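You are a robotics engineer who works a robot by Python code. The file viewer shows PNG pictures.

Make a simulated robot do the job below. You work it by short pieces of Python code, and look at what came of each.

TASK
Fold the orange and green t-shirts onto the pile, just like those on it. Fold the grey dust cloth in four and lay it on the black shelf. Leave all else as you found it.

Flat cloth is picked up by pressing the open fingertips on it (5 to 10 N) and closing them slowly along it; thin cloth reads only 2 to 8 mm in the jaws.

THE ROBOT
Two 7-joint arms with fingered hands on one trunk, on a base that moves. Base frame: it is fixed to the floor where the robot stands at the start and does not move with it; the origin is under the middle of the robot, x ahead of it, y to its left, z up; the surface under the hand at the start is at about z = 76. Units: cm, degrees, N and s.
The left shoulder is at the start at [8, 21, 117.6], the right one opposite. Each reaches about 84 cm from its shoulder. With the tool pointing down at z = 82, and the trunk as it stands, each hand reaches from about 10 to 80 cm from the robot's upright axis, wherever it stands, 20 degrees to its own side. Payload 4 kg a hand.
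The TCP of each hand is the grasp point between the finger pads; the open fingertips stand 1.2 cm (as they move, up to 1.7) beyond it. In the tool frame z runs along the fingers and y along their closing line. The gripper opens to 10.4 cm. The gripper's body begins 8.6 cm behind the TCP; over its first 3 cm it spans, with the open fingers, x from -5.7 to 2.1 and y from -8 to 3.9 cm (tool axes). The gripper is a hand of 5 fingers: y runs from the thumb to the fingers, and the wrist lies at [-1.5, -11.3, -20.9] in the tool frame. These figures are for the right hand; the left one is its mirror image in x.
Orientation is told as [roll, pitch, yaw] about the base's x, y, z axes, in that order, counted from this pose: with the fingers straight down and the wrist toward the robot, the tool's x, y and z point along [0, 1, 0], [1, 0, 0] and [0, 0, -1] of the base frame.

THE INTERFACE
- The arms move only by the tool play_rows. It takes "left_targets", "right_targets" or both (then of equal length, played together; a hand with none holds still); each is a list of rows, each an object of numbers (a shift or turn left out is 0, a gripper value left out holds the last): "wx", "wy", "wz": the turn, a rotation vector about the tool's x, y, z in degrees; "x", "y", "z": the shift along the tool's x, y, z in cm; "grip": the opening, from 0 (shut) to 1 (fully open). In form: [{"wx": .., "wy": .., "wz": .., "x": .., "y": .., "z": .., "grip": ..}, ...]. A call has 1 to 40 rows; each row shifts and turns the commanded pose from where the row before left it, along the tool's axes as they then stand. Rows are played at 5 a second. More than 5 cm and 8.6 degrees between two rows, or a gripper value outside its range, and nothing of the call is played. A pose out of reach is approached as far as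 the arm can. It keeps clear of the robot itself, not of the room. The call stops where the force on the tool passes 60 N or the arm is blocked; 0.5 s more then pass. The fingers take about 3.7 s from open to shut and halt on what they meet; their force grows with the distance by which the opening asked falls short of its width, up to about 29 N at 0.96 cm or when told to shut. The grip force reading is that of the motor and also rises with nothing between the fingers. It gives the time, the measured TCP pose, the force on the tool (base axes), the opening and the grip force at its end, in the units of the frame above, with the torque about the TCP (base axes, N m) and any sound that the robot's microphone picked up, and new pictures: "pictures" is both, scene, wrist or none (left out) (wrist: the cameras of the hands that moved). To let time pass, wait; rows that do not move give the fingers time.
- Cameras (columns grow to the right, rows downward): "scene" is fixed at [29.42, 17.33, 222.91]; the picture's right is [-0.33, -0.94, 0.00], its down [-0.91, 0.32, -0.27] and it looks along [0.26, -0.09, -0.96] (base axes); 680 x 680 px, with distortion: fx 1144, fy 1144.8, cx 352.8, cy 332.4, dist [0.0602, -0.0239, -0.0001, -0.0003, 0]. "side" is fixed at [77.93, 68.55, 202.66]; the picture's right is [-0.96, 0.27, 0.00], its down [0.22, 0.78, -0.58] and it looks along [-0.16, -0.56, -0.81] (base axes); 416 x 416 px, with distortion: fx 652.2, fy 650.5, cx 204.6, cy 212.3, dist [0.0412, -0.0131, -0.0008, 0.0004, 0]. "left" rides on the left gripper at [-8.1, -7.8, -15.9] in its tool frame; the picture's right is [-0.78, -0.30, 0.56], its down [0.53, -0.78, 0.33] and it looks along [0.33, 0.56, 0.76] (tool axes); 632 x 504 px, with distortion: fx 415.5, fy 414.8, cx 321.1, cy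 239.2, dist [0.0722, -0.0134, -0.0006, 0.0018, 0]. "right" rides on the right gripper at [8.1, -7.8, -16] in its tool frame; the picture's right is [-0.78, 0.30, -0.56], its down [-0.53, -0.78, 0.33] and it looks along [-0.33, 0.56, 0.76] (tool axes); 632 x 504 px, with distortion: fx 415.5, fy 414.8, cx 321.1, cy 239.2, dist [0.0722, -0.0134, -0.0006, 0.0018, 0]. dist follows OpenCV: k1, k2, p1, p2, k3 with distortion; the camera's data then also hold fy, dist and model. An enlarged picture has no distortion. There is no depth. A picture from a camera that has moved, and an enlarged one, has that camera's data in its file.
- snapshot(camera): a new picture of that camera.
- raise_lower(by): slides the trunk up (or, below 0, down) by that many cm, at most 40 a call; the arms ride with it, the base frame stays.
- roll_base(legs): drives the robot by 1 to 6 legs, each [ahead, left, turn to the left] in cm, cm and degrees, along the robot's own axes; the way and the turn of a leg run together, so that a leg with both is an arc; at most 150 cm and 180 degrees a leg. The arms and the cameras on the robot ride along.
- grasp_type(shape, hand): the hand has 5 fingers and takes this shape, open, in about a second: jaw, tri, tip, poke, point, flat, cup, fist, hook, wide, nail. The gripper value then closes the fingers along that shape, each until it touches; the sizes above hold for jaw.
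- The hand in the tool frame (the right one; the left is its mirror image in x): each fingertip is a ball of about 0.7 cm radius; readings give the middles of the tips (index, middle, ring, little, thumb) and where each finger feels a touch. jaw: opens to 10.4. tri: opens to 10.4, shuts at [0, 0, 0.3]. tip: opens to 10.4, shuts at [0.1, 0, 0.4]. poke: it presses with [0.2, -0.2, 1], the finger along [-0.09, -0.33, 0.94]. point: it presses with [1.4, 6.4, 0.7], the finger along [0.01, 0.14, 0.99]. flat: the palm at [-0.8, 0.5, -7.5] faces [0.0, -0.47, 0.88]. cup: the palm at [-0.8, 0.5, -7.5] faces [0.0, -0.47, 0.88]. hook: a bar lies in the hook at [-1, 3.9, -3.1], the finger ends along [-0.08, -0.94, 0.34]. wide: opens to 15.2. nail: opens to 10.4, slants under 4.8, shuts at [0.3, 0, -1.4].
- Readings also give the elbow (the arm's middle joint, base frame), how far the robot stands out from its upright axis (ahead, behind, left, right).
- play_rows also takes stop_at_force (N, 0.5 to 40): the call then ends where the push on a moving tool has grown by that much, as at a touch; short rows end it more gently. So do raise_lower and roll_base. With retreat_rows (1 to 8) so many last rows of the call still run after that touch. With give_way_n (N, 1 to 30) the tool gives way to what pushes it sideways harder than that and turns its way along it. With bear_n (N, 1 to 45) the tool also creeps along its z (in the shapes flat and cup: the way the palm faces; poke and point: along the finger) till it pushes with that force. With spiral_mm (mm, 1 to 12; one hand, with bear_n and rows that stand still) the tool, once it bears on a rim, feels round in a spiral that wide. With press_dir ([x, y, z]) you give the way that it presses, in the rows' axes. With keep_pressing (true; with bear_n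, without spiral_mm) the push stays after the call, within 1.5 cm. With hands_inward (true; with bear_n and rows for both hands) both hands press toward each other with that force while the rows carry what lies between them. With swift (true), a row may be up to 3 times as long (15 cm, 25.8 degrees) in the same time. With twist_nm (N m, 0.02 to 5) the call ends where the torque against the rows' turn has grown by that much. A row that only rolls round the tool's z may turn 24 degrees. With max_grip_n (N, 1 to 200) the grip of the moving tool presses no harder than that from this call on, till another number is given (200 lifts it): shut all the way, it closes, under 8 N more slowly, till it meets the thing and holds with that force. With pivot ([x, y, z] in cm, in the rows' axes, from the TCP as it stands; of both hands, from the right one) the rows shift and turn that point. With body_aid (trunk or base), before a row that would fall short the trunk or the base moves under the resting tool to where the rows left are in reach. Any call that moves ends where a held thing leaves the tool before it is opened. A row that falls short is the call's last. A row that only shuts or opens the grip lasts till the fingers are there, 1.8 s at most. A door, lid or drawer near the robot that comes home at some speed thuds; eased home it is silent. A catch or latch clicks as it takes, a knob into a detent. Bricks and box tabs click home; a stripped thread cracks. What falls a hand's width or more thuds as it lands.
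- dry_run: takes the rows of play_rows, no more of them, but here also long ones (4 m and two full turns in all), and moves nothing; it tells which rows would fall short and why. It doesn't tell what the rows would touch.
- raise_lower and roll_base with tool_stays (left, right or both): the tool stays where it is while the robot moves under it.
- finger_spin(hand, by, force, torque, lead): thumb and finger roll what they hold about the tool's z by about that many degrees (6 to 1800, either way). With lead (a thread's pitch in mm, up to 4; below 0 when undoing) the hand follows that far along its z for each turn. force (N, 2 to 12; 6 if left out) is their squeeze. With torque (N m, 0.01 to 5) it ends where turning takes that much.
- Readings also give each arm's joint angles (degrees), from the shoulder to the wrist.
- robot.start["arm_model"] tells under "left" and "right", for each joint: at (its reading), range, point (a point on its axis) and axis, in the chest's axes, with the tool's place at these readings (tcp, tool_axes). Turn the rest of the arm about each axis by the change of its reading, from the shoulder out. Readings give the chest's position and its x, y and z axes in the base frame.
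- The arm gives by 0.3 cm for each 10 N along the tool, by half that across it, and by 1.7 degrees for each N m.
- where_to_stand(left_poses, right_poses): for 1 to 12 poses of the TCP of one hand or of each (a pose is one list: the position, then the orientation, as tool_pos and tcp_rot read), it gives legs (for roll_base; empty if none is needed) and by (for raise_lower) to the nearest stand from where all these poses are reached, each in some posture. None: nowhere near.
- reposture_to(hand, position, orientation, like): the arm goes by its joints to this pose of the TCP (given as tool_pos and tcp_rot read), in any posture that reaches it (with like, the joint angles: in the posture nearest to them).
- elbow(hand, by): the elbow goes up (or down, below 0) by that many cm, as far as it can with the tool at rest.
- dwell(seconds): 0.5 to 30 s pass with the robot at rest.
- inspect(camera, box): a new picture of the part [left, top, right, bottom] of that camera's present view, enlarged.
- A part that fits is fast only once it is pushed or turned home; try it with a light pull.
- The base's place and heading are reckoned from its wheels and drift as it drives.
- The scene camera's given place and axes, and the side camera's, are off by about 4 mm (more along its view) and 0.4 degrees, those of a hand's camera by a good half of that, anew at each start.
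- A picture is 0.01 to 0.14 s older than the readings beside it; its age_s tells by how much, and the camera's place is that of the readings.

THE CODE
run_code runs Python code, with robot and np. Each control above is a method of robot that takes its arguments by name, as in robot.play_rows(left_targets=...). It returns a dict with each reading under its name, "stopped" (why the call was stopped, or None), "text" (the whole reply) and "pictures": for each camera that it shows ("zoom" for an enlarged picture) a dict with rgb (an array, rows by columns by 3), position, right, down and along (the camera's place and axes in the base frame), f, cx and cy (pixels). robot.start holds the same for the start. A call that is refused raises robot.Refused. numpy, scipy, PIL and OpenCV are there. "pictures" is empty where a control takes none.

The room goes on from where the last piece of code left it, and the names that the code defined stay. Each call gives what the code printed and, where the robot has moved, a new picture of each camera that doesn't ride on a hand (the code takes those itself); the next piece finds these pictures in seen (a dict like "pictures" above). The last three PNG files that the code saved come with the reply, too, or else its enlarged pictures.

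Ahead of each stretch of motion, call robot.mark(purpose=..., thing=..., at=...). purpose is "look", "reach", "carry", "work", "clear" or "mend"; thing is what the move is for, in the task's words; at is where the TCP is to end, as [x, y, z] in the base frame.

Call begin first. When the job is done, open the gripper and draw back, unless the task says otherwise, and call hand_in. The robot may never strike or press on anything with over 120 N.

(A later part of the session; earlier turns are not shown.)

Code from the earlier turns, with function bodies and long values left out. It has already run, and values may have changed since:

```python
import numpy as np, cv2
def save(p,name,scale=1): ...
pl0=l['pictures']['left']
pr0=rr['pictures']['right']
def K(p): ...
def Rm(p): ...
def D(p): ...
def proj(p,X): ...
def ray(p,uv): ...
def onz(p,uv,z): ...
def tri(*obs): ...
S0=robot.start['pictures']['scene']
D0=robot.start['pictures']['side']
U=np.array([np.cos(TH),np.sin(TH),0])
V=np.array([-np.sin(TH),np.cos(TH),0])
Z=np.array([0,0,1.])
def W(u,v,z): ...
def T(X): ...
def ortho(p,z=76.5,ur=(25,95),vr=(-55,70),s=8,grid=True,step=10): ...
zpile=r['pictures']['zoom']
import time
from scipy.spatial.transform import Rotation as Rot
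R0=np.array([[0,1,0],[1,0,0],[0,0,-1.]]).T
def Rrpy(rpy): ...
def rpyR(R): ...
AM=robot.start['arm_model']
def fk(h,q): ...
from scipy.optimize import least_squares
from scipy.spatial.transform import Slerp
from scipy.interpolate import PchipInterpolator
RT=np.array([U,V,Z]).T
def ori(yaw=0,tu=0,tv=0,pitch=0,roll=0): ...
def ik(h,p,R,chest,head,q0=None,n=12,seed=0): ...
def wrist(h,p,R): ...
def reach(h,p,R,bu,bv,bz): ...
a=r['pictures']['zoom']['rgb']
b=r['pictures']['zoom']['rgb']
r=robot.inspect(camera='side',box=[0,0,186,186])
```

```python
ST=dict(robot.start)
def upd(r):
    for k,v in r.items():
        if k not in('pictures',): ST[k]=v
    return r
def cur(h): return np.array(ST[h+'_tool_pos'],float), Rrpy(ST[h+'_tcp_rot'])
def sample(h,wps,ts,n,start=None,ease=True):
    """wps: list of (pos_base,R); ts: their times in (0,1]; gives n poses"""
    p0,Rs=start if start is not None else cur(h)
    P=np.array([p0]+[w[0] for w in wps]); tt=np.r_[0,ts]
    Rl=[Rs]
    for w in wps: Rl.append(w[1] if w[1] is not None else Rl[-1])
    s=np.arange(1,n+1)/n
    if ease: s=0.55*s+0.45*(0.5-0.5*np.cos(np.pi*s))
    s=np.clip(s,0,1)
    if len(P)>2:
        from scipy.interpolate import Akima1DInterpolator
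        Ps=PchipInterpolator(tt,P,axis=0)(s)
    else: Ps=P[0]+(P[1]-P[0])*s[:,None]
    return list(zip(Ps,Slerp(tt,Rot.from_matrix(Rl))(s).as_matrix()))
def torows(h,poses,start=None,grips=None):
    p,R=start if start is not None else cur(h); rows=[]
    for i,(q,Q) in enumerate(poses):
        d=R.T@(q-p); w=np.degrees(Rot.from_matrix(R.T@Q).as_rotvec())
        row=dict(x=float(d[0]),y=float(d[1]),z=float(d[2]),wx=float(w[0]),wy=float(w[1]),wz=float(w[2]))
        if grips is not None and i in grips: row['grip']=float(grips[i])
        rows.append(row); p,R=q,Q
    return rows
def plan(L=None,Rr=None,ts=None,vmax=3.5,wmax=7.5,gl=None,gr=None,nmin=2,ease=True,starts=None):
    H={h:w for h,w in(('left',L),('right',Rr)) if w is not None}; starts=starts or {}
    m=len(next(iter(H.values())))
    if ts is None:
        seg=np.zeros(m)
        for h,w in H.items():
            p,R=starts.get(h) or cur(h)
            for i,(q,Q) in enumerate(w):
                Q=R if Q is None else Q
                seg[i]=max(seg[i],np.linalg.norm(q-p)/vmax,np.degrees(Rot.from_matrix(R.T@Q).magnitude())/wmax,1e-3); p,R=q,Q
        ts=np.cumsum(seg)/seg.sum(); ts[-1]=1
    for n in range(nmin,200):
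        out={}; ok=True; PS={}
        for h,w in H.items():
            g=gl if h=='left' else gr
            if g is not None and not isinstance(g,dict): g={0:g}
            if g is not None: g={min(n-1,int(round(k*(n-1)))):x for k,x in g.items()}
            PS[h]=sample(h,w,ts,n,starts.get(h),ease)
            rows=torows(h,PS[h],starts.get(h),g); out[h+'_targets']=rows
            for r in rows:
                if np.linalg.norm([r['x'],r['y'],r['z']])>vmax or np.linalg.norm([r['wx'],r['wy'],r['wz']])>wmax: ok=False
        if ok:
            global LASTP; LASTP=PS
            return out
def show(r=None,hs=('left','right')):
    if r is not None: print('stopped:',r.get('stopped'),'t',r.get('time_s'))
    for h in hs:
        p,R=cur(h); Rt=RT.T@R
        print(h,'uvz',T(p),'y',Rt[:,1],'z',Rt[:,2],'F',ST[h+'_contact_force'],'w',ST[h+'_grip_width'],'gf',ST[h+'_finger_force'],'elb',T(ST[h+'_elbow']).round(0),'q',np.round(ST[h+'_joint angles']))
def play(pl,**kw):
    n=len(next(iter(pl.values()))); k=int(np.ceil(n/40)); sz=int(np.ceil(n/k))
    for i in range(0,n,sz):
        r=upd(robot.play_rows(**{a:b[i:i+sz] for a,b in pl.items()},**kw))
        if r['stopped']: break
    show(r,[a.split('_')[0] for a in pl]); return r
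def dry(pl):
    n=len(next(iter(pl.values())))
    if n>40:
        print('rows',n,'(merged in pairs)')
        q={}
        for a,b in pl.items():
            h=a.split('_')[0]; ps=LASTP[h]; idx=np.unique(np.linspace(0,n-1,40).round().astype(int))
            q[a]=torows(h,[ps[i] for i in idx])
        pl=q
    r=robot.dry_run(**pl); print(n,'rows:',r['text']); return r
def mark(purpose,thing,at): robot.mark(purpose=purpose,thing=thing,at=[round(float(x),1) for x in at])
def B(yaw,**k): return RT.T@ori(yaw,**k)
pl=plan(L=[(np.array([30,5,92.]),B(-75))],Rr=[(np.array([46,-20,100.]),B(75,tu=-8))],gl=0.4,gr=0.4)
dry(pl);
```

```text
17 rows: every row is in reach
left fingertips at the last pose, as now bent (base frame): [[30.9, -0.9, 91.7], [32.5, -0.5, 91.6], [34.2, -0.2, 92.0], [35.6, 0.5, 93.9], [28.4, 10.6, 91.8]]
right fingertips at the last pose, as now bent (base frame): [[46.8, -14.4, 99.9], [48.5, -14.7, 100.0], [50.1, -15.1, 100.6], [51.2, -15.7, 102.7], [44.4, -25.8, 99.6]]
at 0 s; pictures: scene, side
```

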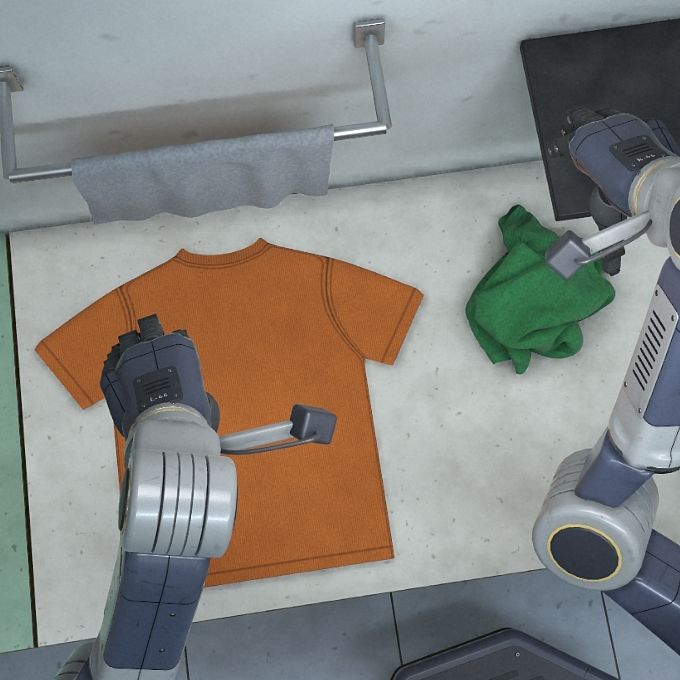

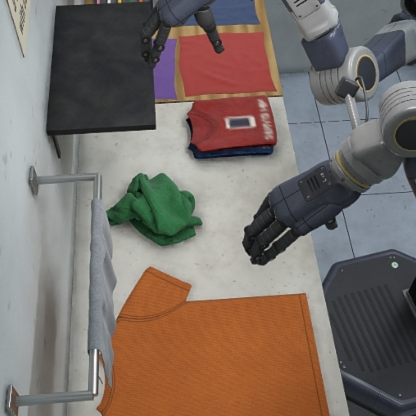

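```python
mark('reach','orange t-shirt',[30,5,92])
t0=time.time(); r=play(pl,pictures='wrist'); print(time.time()-t0); print(r['text'])
pl1=r['pictures']['left']; pr1=r['pictures']['right']
save(pl1,'a.png',1.5); save(pr1,'b.png',1.5)
```

```text
stopped: None t 4.6
left uvz [28.46 10.57 92.05] y [ 0.44 -0.9  -0.  ] z [-0.  0. -1.] F [-0.1, 0.7, -0.5] w 4.18 gf 0.1 elb [ 12.  45. 100.] q [ 55.  55. -88. 131.  66. -77.  -5.]
right uvz [ 48.9  -10.96 100.05] y [0.07 1.   0.03] z [ 0.14  0.02 -0.99] F [-0.4, -0.1, 0.1] w 4.18 gf 0.1 elb [ 31.   2. 126.] q [ -33.  105.   96.  101.  -74. -108. -141.]
4.738335847854614
time_s: 4.6
left_tool_pos: [29.96, 4.89, 92.05]
left_tcp_rot: [0.0, 0.1, -75.2]
left_contact_force: [-0.1, 0.7, -0.5]
left_torque: [-0.22, 0.0, -0.08]
left_grip_width: 4.18
left_finger_force: 0.1
left_shape: jaw
left_fingertips: [[-0.53, 2.68, 0.43], [1.05, 2.8, 0.27], [2.69, 2.86, -0.01], [4.18, 2.92, -1.33], [0.01, -2.77, 0.29]]
left_joint angles: [55.0, 54.7, -87.8, 130.9, 66.4, -76.9, -5.4]
left_elbow: [20.4, 42.2, 100.2]
right_tool_pos: [45.88, -20.17, 100.05]
right_tcp_rot: [-7.7, -2.0, 74.8]
right_contact_force: [-0.4, -0.1, 0.1]
right_torque: [0.12, -0.06, -0.25]
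right_grip_width: 4.18
right_finger_force: 0.1
right_shape: jaw
right_fingertips: [[0.61, 2.63, 0.41], [-1.14, 2.74, 0.33], [-2.72, 2.92, -0.01], [-4.18, 3.01, -1.3], [0.07, -2.85, 0.3]]
right_joint angles: [-32.9, 105.4, 96.2, 101.3, -74.0, -107.5, -141.4]
right_elbow: [31.2, -3.7, 125.8]
left joints allow a turn about the tool's z of: [200.0, -60.0]
right joints allow a turn about the tool's z of: [0.0, -40.0]
trunk travel left (down, up): [-55.1, 28.9]
robot x, y, heading: [0.09, -0.0, 0.0]
stands out: [52.0, 27.0, 50.0, 37.0]
chest position: [0.28, 0.06, 117.56]
chest axes: [[1.0, 0.0, -0.0024], [0.0, 1.0, -0.0005], [0.0024, 0.0005, 1.0]]
at 5 s; pictures: scene, side, a.png, b.png
```

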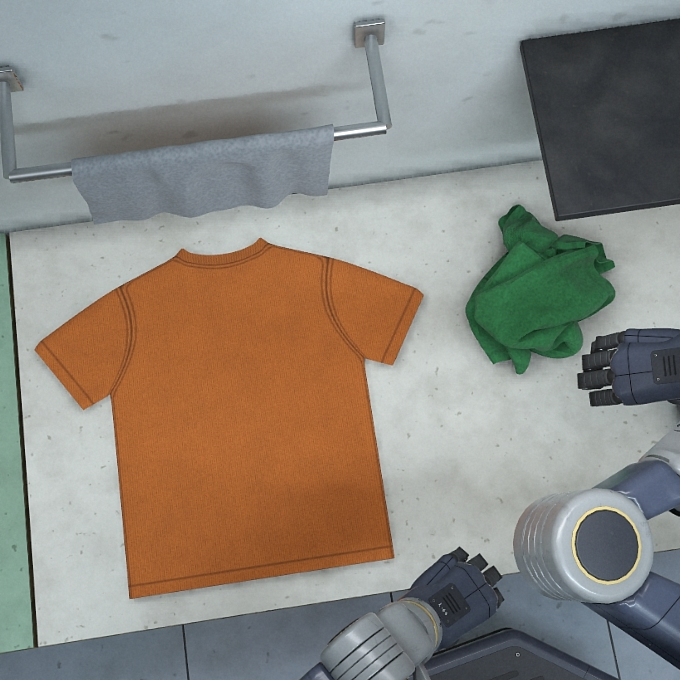

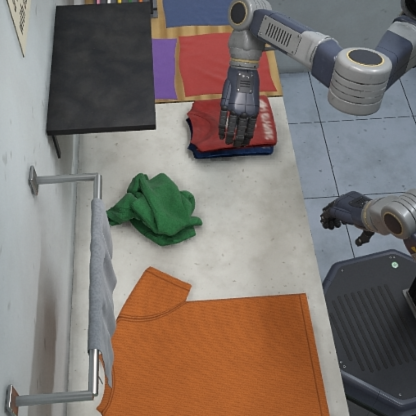

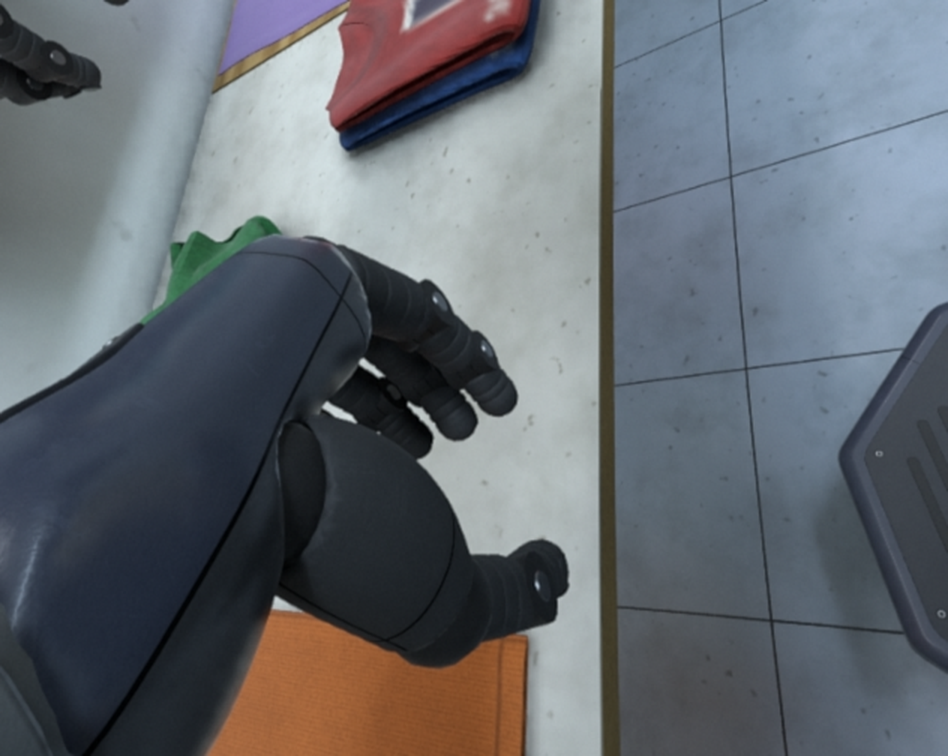

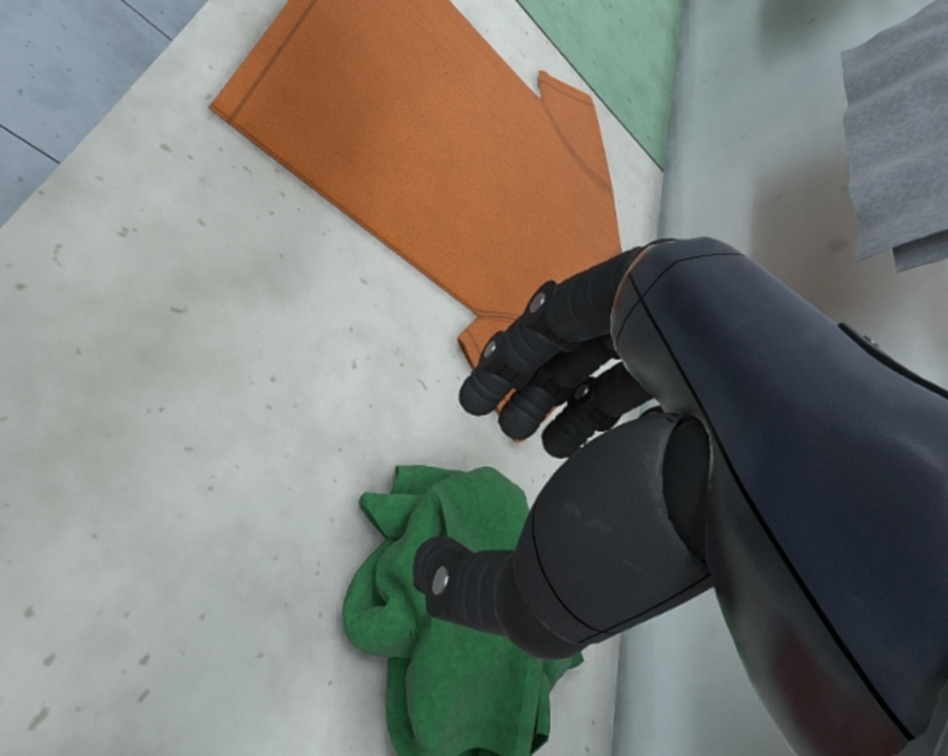

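```python
S1=seen['scene']; D1=seen['side']
ims=[ortho(p,76.2,ur=(28,90),vr=(-50,65),s=6) for p in (S1,D1,pl0,pr0,pl1,pr1)]
save(np.vstack([np.hstack(ims[0:2]),np.hstack(ims[2:4]),np.hstack(ims[4:6])]),'a.png')
r=robot.inspect(camera='left',box=[200,0,380,120]); zp1=r['pictures']['zoom']; save(zp1,'b.png',1.5)
r=robot.inspect(camera='scene',box=[450,195,630,385]); zg1=r['pictures']['zoom']; save(zg1,'c.png',1.4)
```

```text
at 5 s; pictures: a.png, b.png, c.png
```

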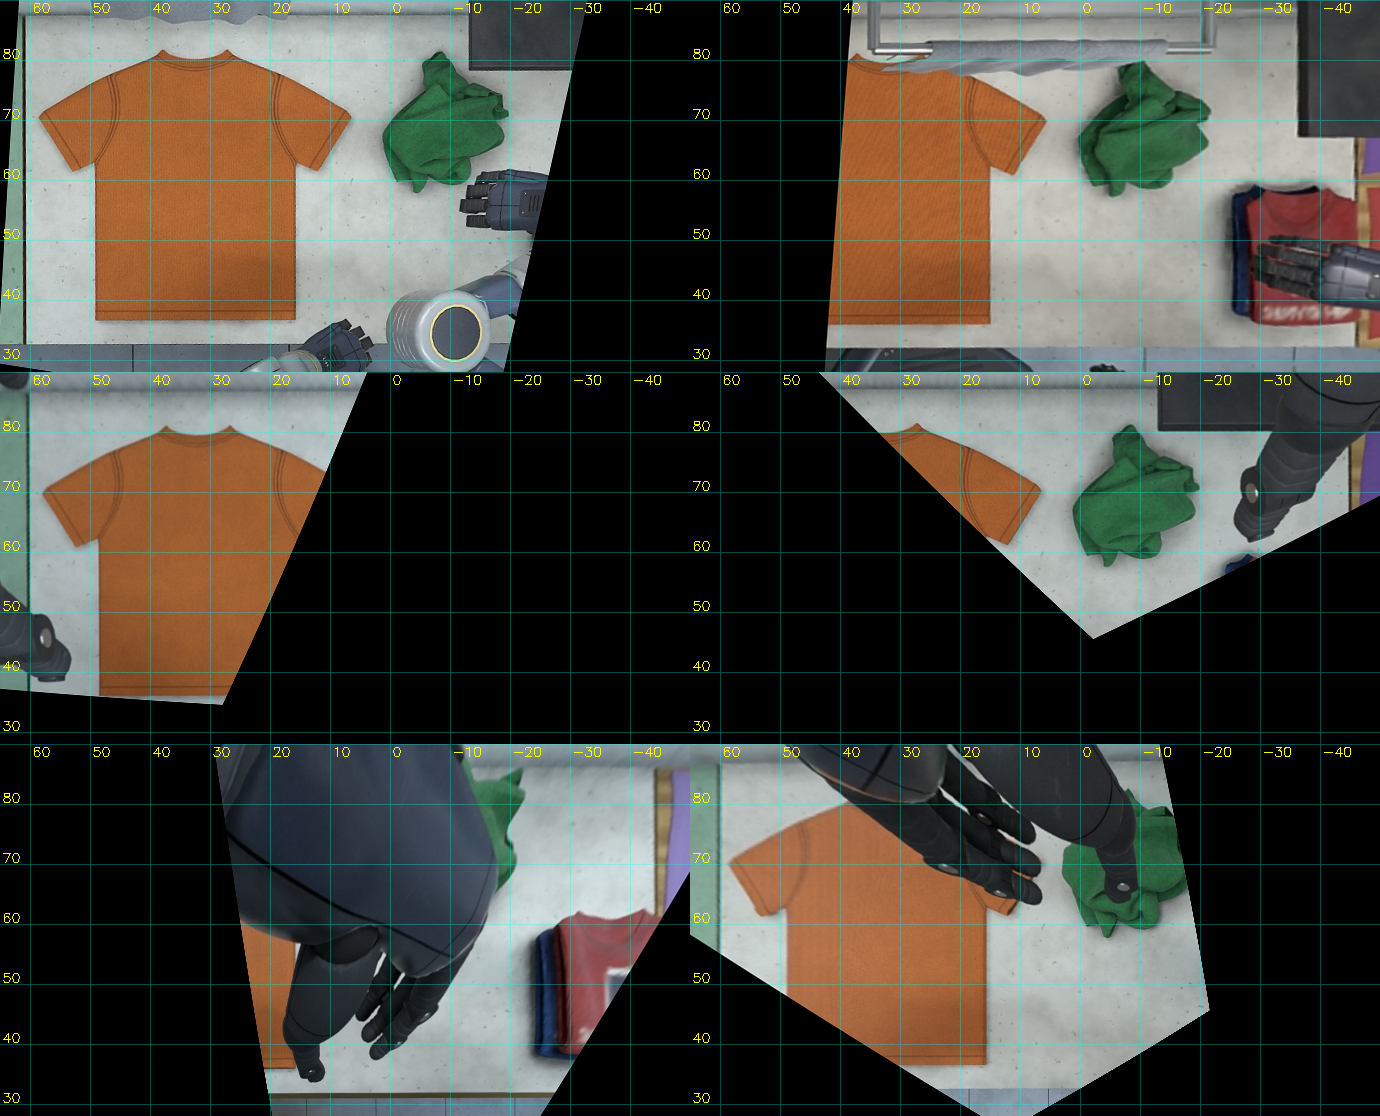

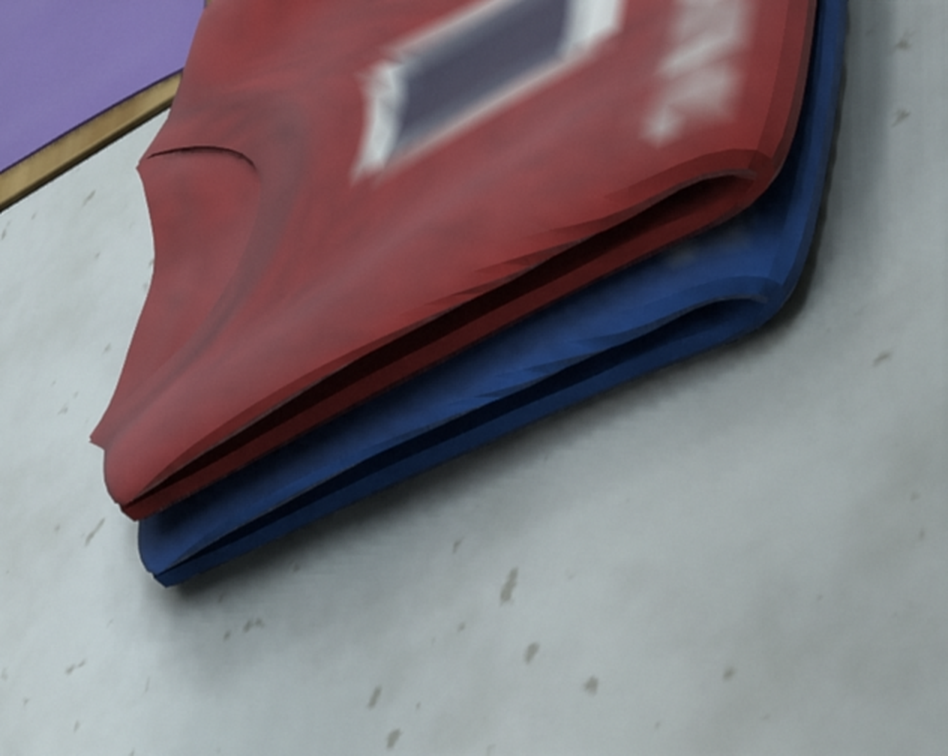

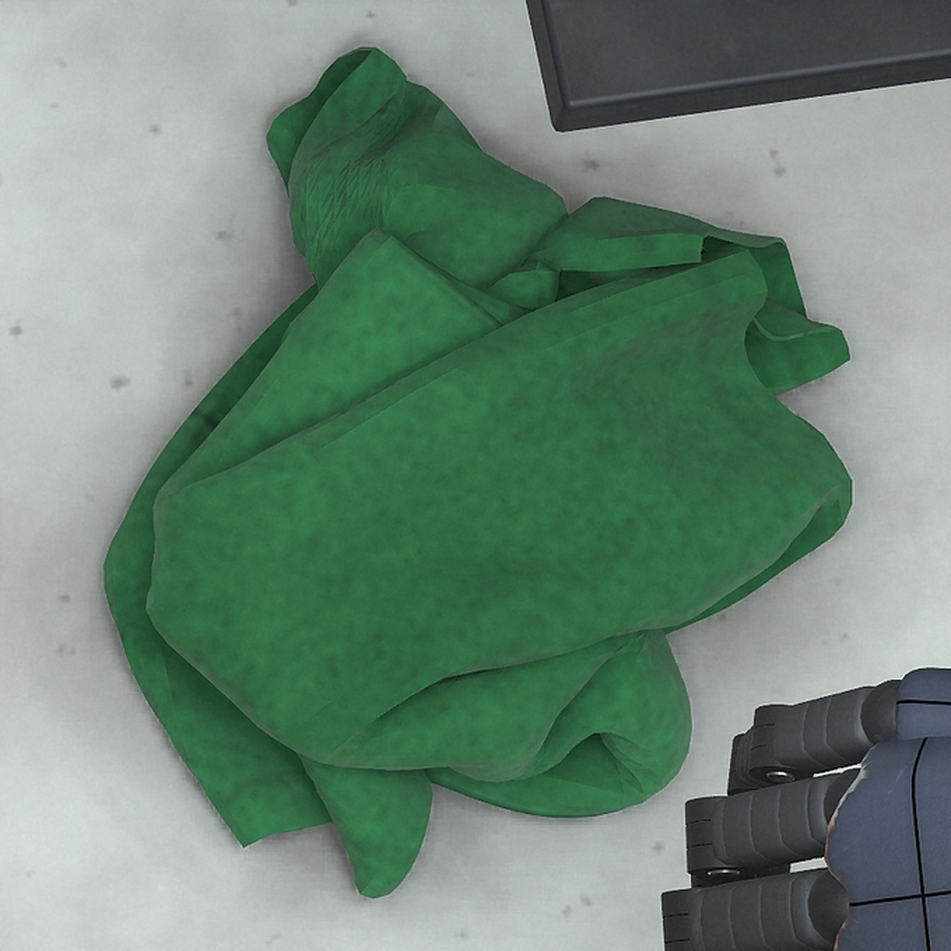

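```python
def shifted(p,du,dv):
    q=dict(p); q['position']=np.array(p['position'])+W(du,dv,0); return q
zs=shifted(zpile,0.3,0.6)
for nm,a,b in [('collarL',(90,565),(92,440)),('collarR',(59,318),(138,167)),('print',(400,447),(357,178)),('foldL',(825,578),(755,178)),('red hem L',(163,652),(135,520)),('blue hem L',(133,708),(168,586)),('neck low',(265,430),(262,185))]:
    X,e=tri((zs,np.array(a)/2.2),(zp1,np.array(b)/1.5)); print(nm,T(X),e)
for nm,a,z in [('far R',(130,202),80),('near R',(745,155),80.5),('near L',(840,580),80),('far L',(200,643),79.5)]:
    print(nm,T(onz(zs,[np.array(a)/2.2],z)))
for nm,a,b in [('speck',(548,808),(510,585)),('speck2',(422,864),(375,697)),('speck3',(587,866),(591,685))]:
    X,e=tri((zs,np.array(a)/2.2),(zp1,np.array(b)/1.5)); print(nm,T(X),e)
BU,BV=11,32.5
ch=W(BU,BV,117.6)
for nm,h,p,R in [('sl0','right',W(69,11,77.5),ori(88,tu=-6)),('sl1','right',W(69,37,78.5),ori(88,tu=-6,tv=15)),('hem0','left',W(39,18,77.5),ori(-90)),('hem1','left',W(39,30,78),ori(-90,tv=20)),('hemR','right',W(39,47,77.5),ori(90))]:
    print(nm)
    for o in ik(h,p,R,ch,-11.1,n=8): print('  ',o)
```

```text
collarL [ 58.79 -27.93  78.59] [0.13, 0.13]
collarR [ 59.1  -37.88  78.63] [0.13, 0.13]
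print [ 49.4  -31.43  79.17] [0.08, 0.08]
foldL [ 37.67 -25.45  78.82] [0.26, 0.26]
red hem L [ 56.89 -24.78  78.19] [0.14, 0.14]
blue hem L [ 57.79 -24.55  76.05] [0.14, 0.14]
neck low [ 53.16 -33.1   78.87] [0.25, 0.25]
far R [[ 56.67 -41.39  80.  ]]
near R [[ 37.94 -41.47  80.5 ]]
near L [[ 37.37 -24.64  80.  ]]
far L [[ 55.84 -24.08  79.5 ]]
speck [ 46.08 -20.31  75.56] [0.13, 0.13]
speck2 [ 49.91 -18.44  75.65] [0.14, 0.14]
speck3 [ 45.04 -18.93  73.71] [0.63, 0.63]
sl0
   (np.float64(0.0), array([  26.,   87., -146.,   44.,    3.,   54.,   63.]), array([ 45.,  -3., 118.]))
   (np.float64(0.0), array([   3.,   49.,   27.,   44., -163.,   97.,   71.]), array([40., 11., 97.]))
   (np.float64(0.0), array([  -8.,   59.,   68.,   44.,  -19.,  -97., -123.]), array([ 43.,  17., 102.]))
   (np.float64(0.0), array([  22.,   48.,  -22.,   44., -126.,   88.,   82.]), array([38.,  3., 96.]))
   (np.float64(0.0), array([  15.,   47.,   -3.,   44., -141.,   93.,   79.]), array([39.,  6., 96.]))
   (np.float64(0.0), array([   6.,   48.,   20.,   44.,   22.,  -96., -107.]), array([40., 10., 96.]))
   (np.float64(6.19), array([  33.,   89., -146.,   56., -163.,  -43., -132.]), array([ 43.,  -6., 119.]))
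   (np.float64(12.79), array([-106.,  -49.,   90.,   84.,   87.,  -60.,  -88.]), array([ 23., -11.,  98.]))
sl1
   (np.float64(0.0), array([ -2.,  72., -89.,  38.,  92., -58., -54.]), array([ 47.,  11., 108.]))
   (np.float64(0.0), array([ -23.,   54.,    2.,   38., -163.,   78.,  110.]), array([40., 20., 98.]))
   (np.float64(0.0), array([ -10.,   57.,  -36.,   38., -134.,   73.,  119.]), array([ 43.,  15., 100.]))
   (np.float64(0.0), array([ -20.,   54.,   -8.,   38., -156.,   77.,  113.]), array([41., 19., 99.]))
   (np.float64(0.0), array([-40.,  63.,  63.,  38., -31., -76., -87.]), array([ 38.,  30., 103.]))
   (np.float64(0.0), array([-28.,  55.,  16.,  38.,   6., -79., -74.]), array([39., 23., 99.]))
   (np.float64(0.04), array([-28.,  55.,  18.,  38.,   5., -79., -75.]), array([39., 23., 99.]))
   (np.float64(9.8), array([  -5.,   96., -146.,   72.,  -96.,   11., -171.]), array([ 48.,  13., 123.]))
hem0
   (np.float64(0.0), array([   4.,   69., -113.,   95.,   56.,  -34.,   16.]), array([ 47.,  57., 108.]))
   (np.float64(0.0), array([ -86.,   16.,   46.,   95., -163.,   82.,  130.]), array([18., 46., 88.]))
   (np.float64(0.0), array([  79.,  -65.,  -70.,   95.,  -25.,  -79., -101.]), array([ 11.,  27., 106.]))
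   (np.float64(0.0), array([ -40.,   12.,  -10.,   95., -154.,   78.,  141.]), array([22., 51., 88.]))
   (np.float64(0.0), array([-82.,  15.,  41.,  95.,  18., -82., -49.]), array([18., 47., 88.]))
   (np.float64(0.0), array([  -5.,   85., -128.,   95., -128.,   19., -141.]), array([ 49.,  52., 116.]))
   (np.float64(0.01), array([-15.,  15., -39.,  95.,  30., -75., -34.]), array([25., 53., 88.]))
   (np.float64(0.02), array([ -23.,   13.,  -30.,   95., -151.,   76.,  144.]), array([24., 52., 88.]))
hem1
   (np.float64(0.0), array([  36.,   76., -139.,  106.,   50.,    7.,    5.]), array([ 42.,  72., 112.]))
   (np.float64(0.0), array([ -21.,  -10.,    5.,  106., -124.,   81.,  104.]), array([12., 56., 88.]))
   (np.float64(0.0), array([ 104.,  -65.,  -49.,  106.,  -15., -109., -142.]), array([ 24.,  26., 106.]))
   (np.float64(0.0), array([ -58.,  -13.,   36.,  106., -119.,   74.,  108.]), array([13., 60., 89.]))
   (np.float64(0.0), array([ -10.,  -10.,   -3.,  106., -125.,   82.,  103.]), array([12., 55., 88.]))
   (np.float64(0.0), array([-62., -13.,  39., 106.,  62., -73., -71.]), array([14., 60., 89.]))
   (np.float64(0.0), array([ 14., -11., -24., 106.,  52., -86., -80.]), array([11., 52., 89.]))
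   (np.float64(0.0), array([  38.,   74., -137.,  106., -163.,   -5., -144.]), array([ 41.,  73., 111.]))
hemR
   (np.float64(0.0), array([   4.,   69., -113.,   94.,   57.,  -34.,   16.]), array([ 47.,   8., 108.]))
   (np.float64(0.0), array([ -85.,   16.,   45.,   94., -163.,   82.,  130.]), array([18., 18., 88.]))
   (np.float64(0.0), array([  79.,  -65.,  -71.,   94.,  -25.,  -78., -100.]), array([ 11.,  38., 106.]))
   (np.float64(0.0), array([ -40.,   12.,   -9.,   94., -154.,   78.,  141.]), array([22., 14., 88.]))
   (np.float64(0.0), array([-82.,  15.,  41.,  94.,  18., -82., -49.]), array([18., 18., 88.]))
   (np.float64(0.0), array([-22.,  14., -32.,  94.,  29., -76., -35.]), array([24., 13., 88.]))
   (np.float64(0.0), array([  -6.,   85., -128.,   94., -128.,   19., -141.]), array([ 49.,  13., 116.]))
   (np.float64(0.02), array([ -19.,   14.,  -35.,   94., -151.,   75.,  146.]), array([25., 12., 88.]))
at 5 s; pictures: none, as the robot has not moved
```

```python
def base():
    x,y,hd=ST['robot x, y, heading']; return np.array([x,y,0.]),hd
def leg_to(u,v,head=-11.1):
    b,hd=base(); d=W(u,v,0)-b; turn=head-hd
    a=np.radians(hd+turn/2); c,s=np.cos(a),np.sin(a)
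    k=1 if abs(turn)<1e-3 else np.radians(turn/2)/np.sin(np.radians(turn/2))
    return [float(k*(c*d[0]+s*d[1])),float(k*(-s*d[0]+c*d[1])),float(turn)]
lg=leg_to(11,32.5); print(lg)
mark('reach','orange t-shirt',W(41,37.5,92))
r=upd(robot.roll_base(legs=[lg])); show(r); print(T(base()[0]),base()[1], r['chest position'])
pl2=robot.snapshot(camera='left')['pictures']['left']; pr2=robot.snapshot(camera='right')['pictures']['right']
ims=[ortho(p,76.2,ur=(28,90),vr=(-5,65),s=9) for p in (pl2,pr2)]
save(np.hstack(ims),'a.png')
```

```text
[14.02399351072447, 31.32404600140124, -11.1]
stopped: None t 7.9
left uvz [40.36 37.33 92.03] y [ 0.26 -0.97  0.  ] z [ 0.  0. -1.] F [0.7, 1.0, -0.6] w 4.18 gf 0.0 elb [ 31.  74. 100.] q [ 55.  55. -88. 131.  66. -77.  -6.]
right uvz [ 56.36  12.38 100.03] y [0.25 0.97 0.03] z [ 0.14  0.   -0.99] F [-1.1, -1.4, -0.5] w 4.18 gf 0.1 elb [ 42.  29. 123.] q [ -33.  101.   92.  101.  -70. -112. -140.]
[10.42 32.65  0.  ] -10.9 [16.73, 29.72, 117.57]
at 8 s; pictures: scene, side, a.png
```

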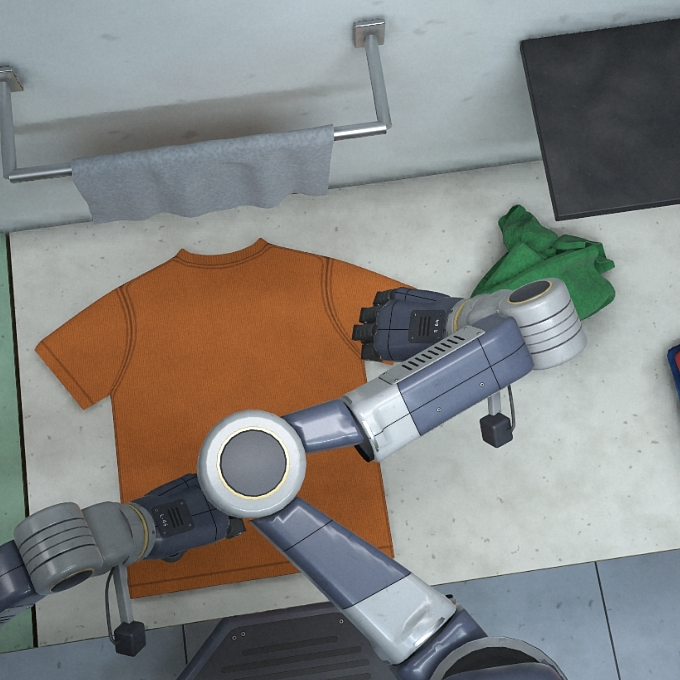

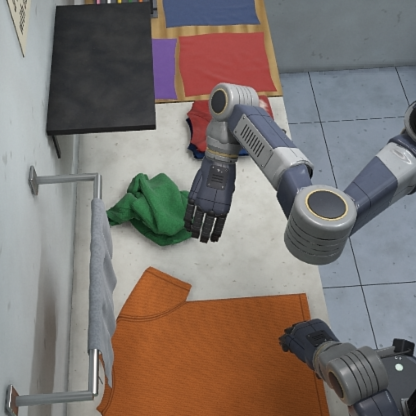

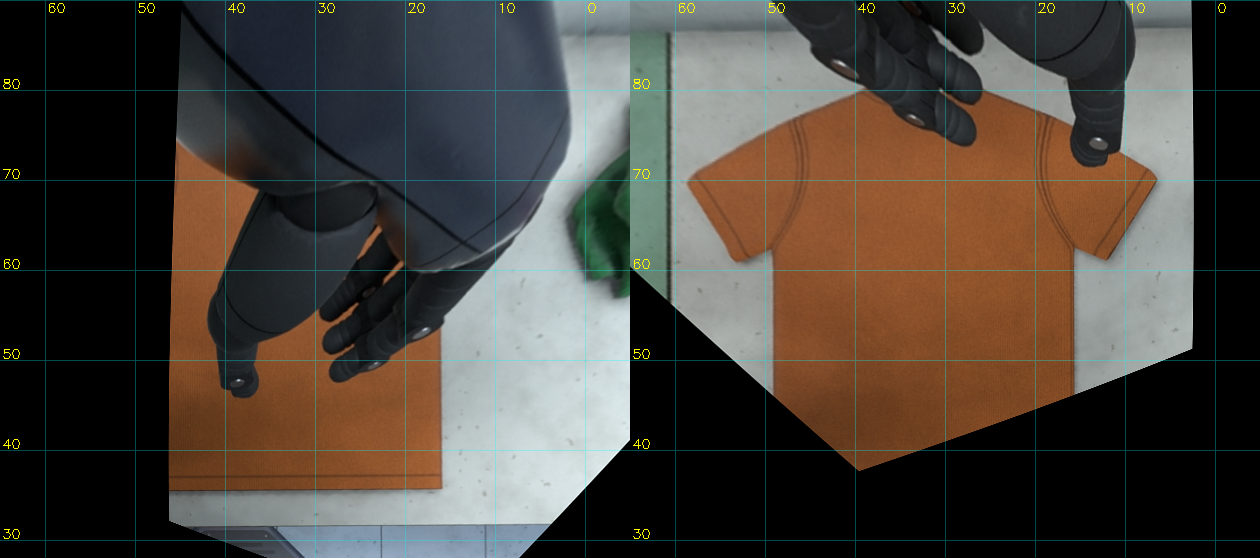

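```python
def chest():
    return np.array(ST['chest position'],float), np.array(ST['chest axes'],float).T
def jpath(h,q1,n=10):
    c,Rc=chest(); q0=np.array(ST[h+'_joint angles'],float)
    for s in np.linspace(0,1,n+1):
        q=q0+(np.array(q1)-q0)*s; p,R,pts,_=fk(h,q)
        print(round(s,1),'tcp',T(Rc@p+c).round(0),'wrist',T(Rc@pts[5]+c).round(0),'elbow',T(Rc@pts[3]+c).round(0),'z',(RT.T@Rc@R[:,2]))
c,Rc=chest()
for tp in (W(66,11,86),):
  for q0 in ([15,60,-80,44,90,-70,-70],[15,50,-20,50,50,-90,-90]):
    o=ik('right',tp,ori(88,tu=-6),c,-10.9,q0=q0,n=1)[0]; print(o); jpath('right',o[1])
```

```text
(np.float64(0.0), array([ 45.,  65., -72.,  63.,  94., -79., -79.]), array([ 36.,  -9., 104.]))
0.0 tcp [ 56.  12. 100.] wrist [ 52.   1. 121.] elbow [ 42.  29. 123.] z [ 0.14  0.   -0.99]
0.1 tcp [ 64.   3. 108.] wrist [ 51.  -3. 127.] elbow [ 44.  26. 121.] z [ 0.42 -0.23 -0.88]
0.2 tcp [ 68.  -3. 118.] wrist [ 50.  -4. 133.] elbow [ 46.  22. 118.] z [ 0.61 -0.44 -0.67]
0.3 tcp [ 70.  -4. 127.] wrist [ 49.  -3. 138.] elbow [ 48.  18. 116.] z [ 0.72 -0.54 -0.43]
0.4 tcp [ 73.  -2. 132.] wrist [ 51.  -0. 141.] elbow [ 48.  13. 114.] z [ 0.8  -0.54 -0.25]
0.5 tcp [ 75.   3. 133.] wrist [ 53.   3. 141.] elbow [ 48.   9. 112.] z [ 0.87 -0.46 -0.19]
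0.6 tcp [ 78.   8. 127.] wrist [ 57.   5. 138.] elbow [ 47.   4. 110.] z [ 0.9  -0.36 -0.26]
0.7 tcp [ 79.  11. 118.] wrist [ 61.   6. 133.] elbow [ 45.   0. 108.] z [ 0.85 -0.27 -0.45]
0.8 tcp [ 77.  12. 107.] wrist [ 64.   5. 126.] elbow [ 42.  -3. 107.] z [ 0.7  -0.2  -0.69]
0.9 tcp [73. 11. 96.] wrist [ 66.   3. 117.] elbow [ 39.  -7. 106.] z [ 0.44 -0.12 -0.89]
1.0 tcp [66. 11. 86.] wrist [ 65.  -0. 107.] elbow [ 36.  -9. 104.] z [ 0.1  -0.01 -0.99]
(np.float64(0.0), array([  24.,   47.,  -18.,   63.,   52., -103.,  -86.]), array([37.,  3., 96.]))
0.0 tcp [ 56.  12. 100.] wrist [ 52.   1. 121.] elbow [ 42.  29. 123.] z [ 0.14  0.   -0.99]
0.1 tcp [ 61.   6. 103.] wrist [ 52.  -2. 124.] elbow [ 44.  27. 120.] z [ 0.3  -0.15 -0.94]
0.2 tcp [ 65.   2. 107.] wrist [ 53.  -3. 127.] elbow [ 46.  24. 117.] z [ 0.42 -0.28 -0.87]
0.3 tcp [ 68.  -1. 111.] wrist [ 53.  -4. 129.] elbow [ 47.  21. 114.] z [ 0.5  -0.37 -0.78]
0.4 tcp [ 71.  -2. 113.] wrist [ 55.  -3. 130.] elbow [ 47.  18. 111.] z [ 0.56 -0.42 -0.71]
0.5 tcp [ 73.  -1. 112.] wrist [ 57.  -2. 130.] elbow [ 47.  15. 108.] z [ 0.6  -0.42 -0.69]
0.6 tcp [ 74.   1. 110.] wrist [ 59.  -2. 128.] elbow [ 46.  12. 105.] z [ 0.6  -0.38 -0.71]
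0.7 tcp [ 74.   3. 105.] wrist [ 62.  -1. 125.] elbow [ 44.   9. 102.] z [ 0.55 -0.32 -0.77]
0.8 tcp [73.  6. 99.] wrist [ 63.  -0. 120.] elbow [ 42.   6. 100.] z [ 0.46 -0.23 -0.86]
0.9 tcp [70.  8. 92.] wrist [ 65.  -0. 114.] elbow [40.  4. 98.] z [ 0.3  -0.13 -0.95]
1.0 tcp [66. 11. 86.] wrist [ 65.  -0. 107.] elbow [37.  2. 96.] z [ 0.09 -0.01 -1.  ]
at 8 s; pictures: none, as the robot has not moved
```

```python
pl=plan(Rr=[(W(62,11,89),ori(85,tu=-7)),(W(68.2,10.4,81),ori(88,tu=-5))],L=[(W(39.5,36,87),ori(-82)),(W(38.5,33,84),ori(-88))],vmax=2.5,gl=0.3,gr=0.35)
dry(pl)
mark('reach','orange t-shirt',W(68.2,10.4,81))
r=play(pl,pictures='wrist'); save(r['pictures']['right'],'a.png',1.3)
```

```text
12 rows: every row is in reach
left fingertips at the last pose, as now bent (base frame): [[43.0, 22.4, 83.6], [44.7, 22.0, 83.7], [46.3, 21.6, 84.0], [47.7, 21.3, 85.3], [44.5, 27.7, 83.7]]
right fingertips at the last pose, as now bent (base frame): [[68.9, -0.2, 80.6], [70.6, -0.5, 80.8], [72.2, -0.7, 81.2], [73.5, -1.0, 82.7], [68.3, -5.7, 80.7]]
stopped: None t 10.9
left uvz [38.42 32.96 84.03] y [ 0.03 -1.    0.  ] z [ 0.  0. -1.] F [0.9, 3.1, -0.2] w 3.17 gf 0.1 elb [30. 72. 97.] q [  52.   47. -103.  121.   58.  -67.  -20.]
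right uvz [68.15 10.29 80.94] y [0.04 1.   0.01] z [ 0.09  0.01 -1.  ] F [-0.8, 0.1, 0.0] w 3.65 gf 0.0 elb [ 47.  18. 113.] q [ -10.   80.  110.   50.  -64.  -91. -136.]
at 11 s; pictures: scene, side, a.png
```

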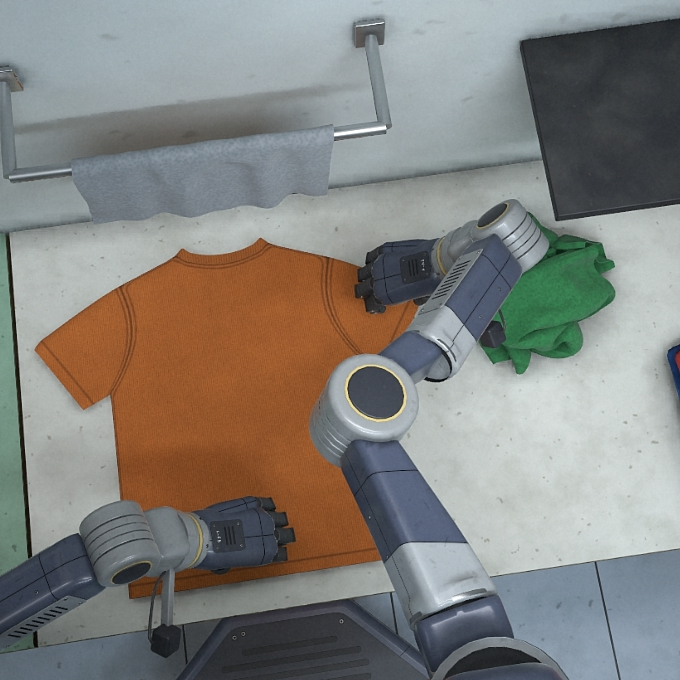

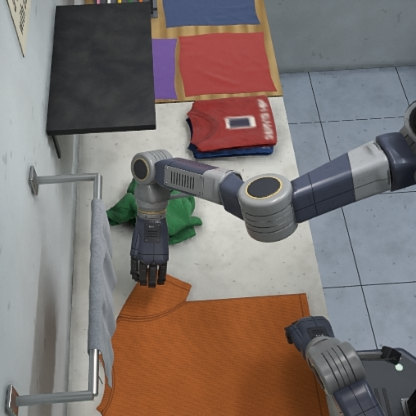

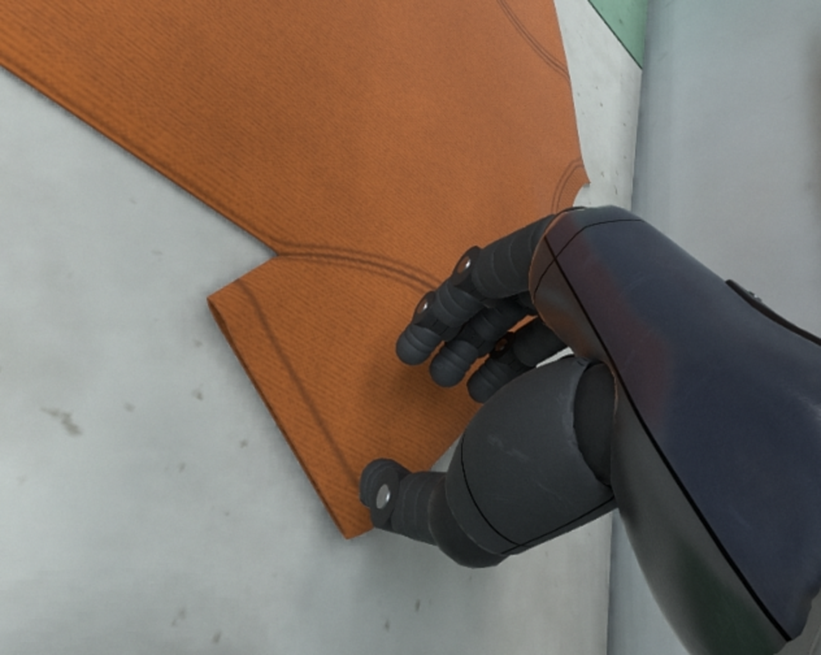

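```python
mark('reach','orange t-shirt',cur('right')[0])
r=upd(robot.elbow(hand='right',by=-20)); show(r,['right']); print(r['text'][:300])
```

```text
stopped: None t 13.3
right uvz [68.17 10.28 80.97] y [0.04 1.   0.01] z [ 0.09  0.   -1.  ] F [-1.3, 0.3, -0.4] w 3.65 gf 0.0 elb [40. 11. 97.] q [   4.   49.   24.   50.   20. -103. -105.]
time_s: 13.3
left_tool_pos: [44.04, 24.86, 84.02]
left_tcp_rot: [0.2, 0.0, -99.1]
left_contact_force: [0.8, 1.4, -0.4]
left_torque: [-0.31, 0.16, -0.05]
left_grip_width: 3.17
left_finger_force: 0.2
left_shape: jaw
left_fingertips: [[-0.53, 2.34, 0.38], [1.11, 2.34, 0.37], [2.72, 2.33, 0.03], [4.31,
at 13 s; pictures: scene, side
```

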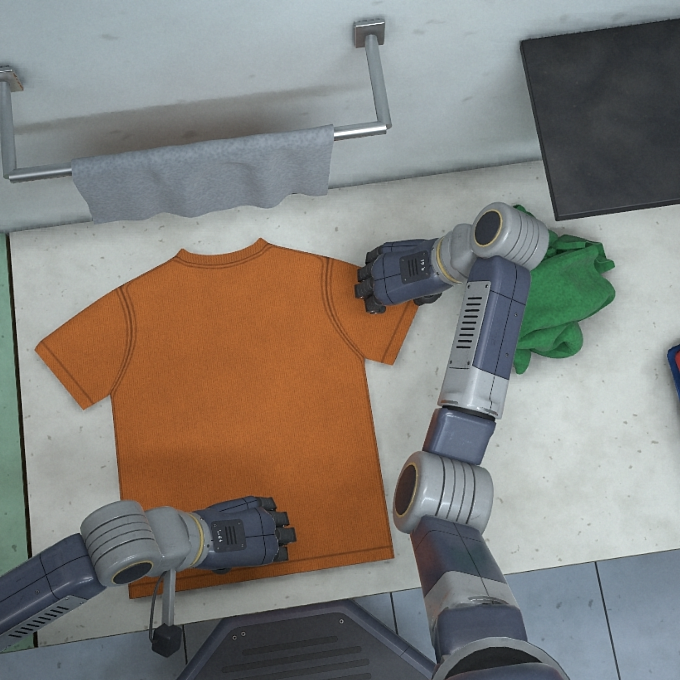

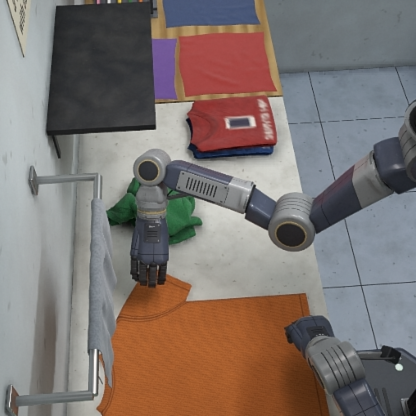

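```python
c,Rc=chest()
for q0 in ([35,60,-65,50,88,-78,-77],[35,55,-50,50,78,-85,-80]):
    o=ik('right',W(68.4,10.4,80.5),ori(88,tu=-4),c,-10.9,q0=q0,n=1)[0]; print(o); jpath('right',o[1],6)
```

```text
(np.float64(0.0), array([ 36.,  61., -64.,  46.,  89., -79., -89.]), array([ 38.,  -5., 102.]))
0.0 tcp [68. 10. 81.] wrist [ 67.  -1. 102.] elbow [40. 10. 97.] z [ 0.09  0.   -1.  ]
0.2 tcp [71. 11. 84.] wrist [ 68.  -1. 105.] elbow [40.  8. 97.] z [ 0.18 -0.01 -0.98]
0.3 tcp [72. 11. 85.] wrist [ 69.   0. 106.] elbow [40.  5. 98.] z [ 0.23 -0.01 -0.97]
0.5 tcp [73. 12. 86.] wrist [ 69.   1. 107.] elbow [40.  2. 99.] z [ 0.25 -0.   -0.97]
0.7 tcp [72. 12. 85.] wrist [ 69.   1. 106.] elbow [ 40.  -0. 100.] z [ 0.22  0.   -0.97]
0.8 tcp [71. 11. 83.] wrist [ 69.   0. 104.] elbow [ 39.  -3. 101.] z [ 0.17  0.   -0.99]
1.0 tcp [69. 10. 81.] wrist [ 68.  -1. 102.] elbow [ 38.  -5. 102.] z [ 0.08  0.   -1.  ]
(np.float64(0.0), array([ 33.,  56., -51.,  46.,  77., -84., -90.]), array([ 38.,  -3., 100.]))
0.0 tcp [68. 10. 81.] wrist [ 67.  -1. 102.] elbow [40. 10. 97.] z [ 0.09  0.   -1.  ]
0.2 tcp [70. 10. 83.] wrist [ 68.  -1. 104.] elbow [40.  8. 97.] z [ 0.15 -0.01 -0.99]
0.3 tcp [71. 11. 84.] wrist [ 68.  -0. 105.] elbow [40.  6. 97.] z [ 0.19 -0.01 -0.98]
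0.5 tcp [71. 11. 84.] wrist [ 69.  -0. 105.] elbow [40.  4. 98.] z [ 0.19 -0.01 -0.98]
0.7 tcp [71. 11. 83.] wrist [ 69.  -0. 104.] elbow [39.  1. 98.] z [ 0.18 -0.01 -0.98]
0.8 tcp [70. 11. 82.] wrist [ 69.  -0. 103.] elbow [39. -1. 99.] z [ 0.14 -0.01 -0.99]
1.0 tcp [68. 10. 80.] wrist [ 68.  -1. 101.] elbow [ 38.  -3. 100.] z [ 0.07 -0.   -1.  ]
at 13 s; pictures: none, as the robot has not moved
```

```python
o=ik('right',W(68.2,10.4,80.5),ori(88,tu=-5),c,-10.9,q0=[25,50,-25,48,58,-95,-93],n=1)[0]; print(o); jpath('right',o[1],4)
r=upd(robot.reposture_to(hand='right',position=list(W(68.2,10.4,80.5)),orientation=list(rpyR(ori(88,tu=-5))),like=list(o[1]))); show(r,['right'])
if T(ST['right_elbow'])[1]<4.5:
    r=upd(robot.elbow(hand='right',by=9)); show(r,['right'])
```

```text
(np.float64(0.0), array([ 25.,  50., -25.,  48.,  57., -92., -93.]), array([38.,  1., 97.]))
0.0 tcp [68. 10. 81.] wrist [ 67.  -1. 102.] elbow [40. 10. 97.] z [ 0.09  0.   -1.  ]
0.2 tcp [69. 10. 82.] wrist [ 68.  -1. 103.] elbow [40.  8. 97.] z [ 0.13 -0.01 -0.99]
0.5 tcp [70. 10. 82.] wrist [ 68.  -1. 103.] elbow [39.  6. 97.] z [ 0.14 -0.01 -0.99]
0.8 tcp [69. 10. 82.] wrist [ 68.  -1. 103.] elbow [39.  3. 97.] z [ 0.13 -0.   -0.99]
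1.0 tcp [68. 10. 81.] wrist [ 67.  -1. 101.] elbow [38.  1. 97.] z [ 0.09  0.01 -1.  ]
stopped: None t 15.8
right uvz [68.18 10.38 80.48] y [0.03 1.   0.01] z [ 0.09  0.   -1.  ] F [-0.8, 0.3, 0.9] w 3.65 gf 0.0 elb [38.  2. 96.] q [ 25.  49. -24.  50.  55. -93. -93.]
stopped: None t 17.5
right uvz [68.19 10.34 80.52] y [0.03 1.   0.  ] z [ 0.09  0.   -1.  ] F [-1.1, -0.6, 0.2] w 3.67 gf 0.1 elb [ 38.  -8. 105.] q [ 40.  67. -82.  50. 104. -72. -89.]
at 18 s; pictures: scene, side
```

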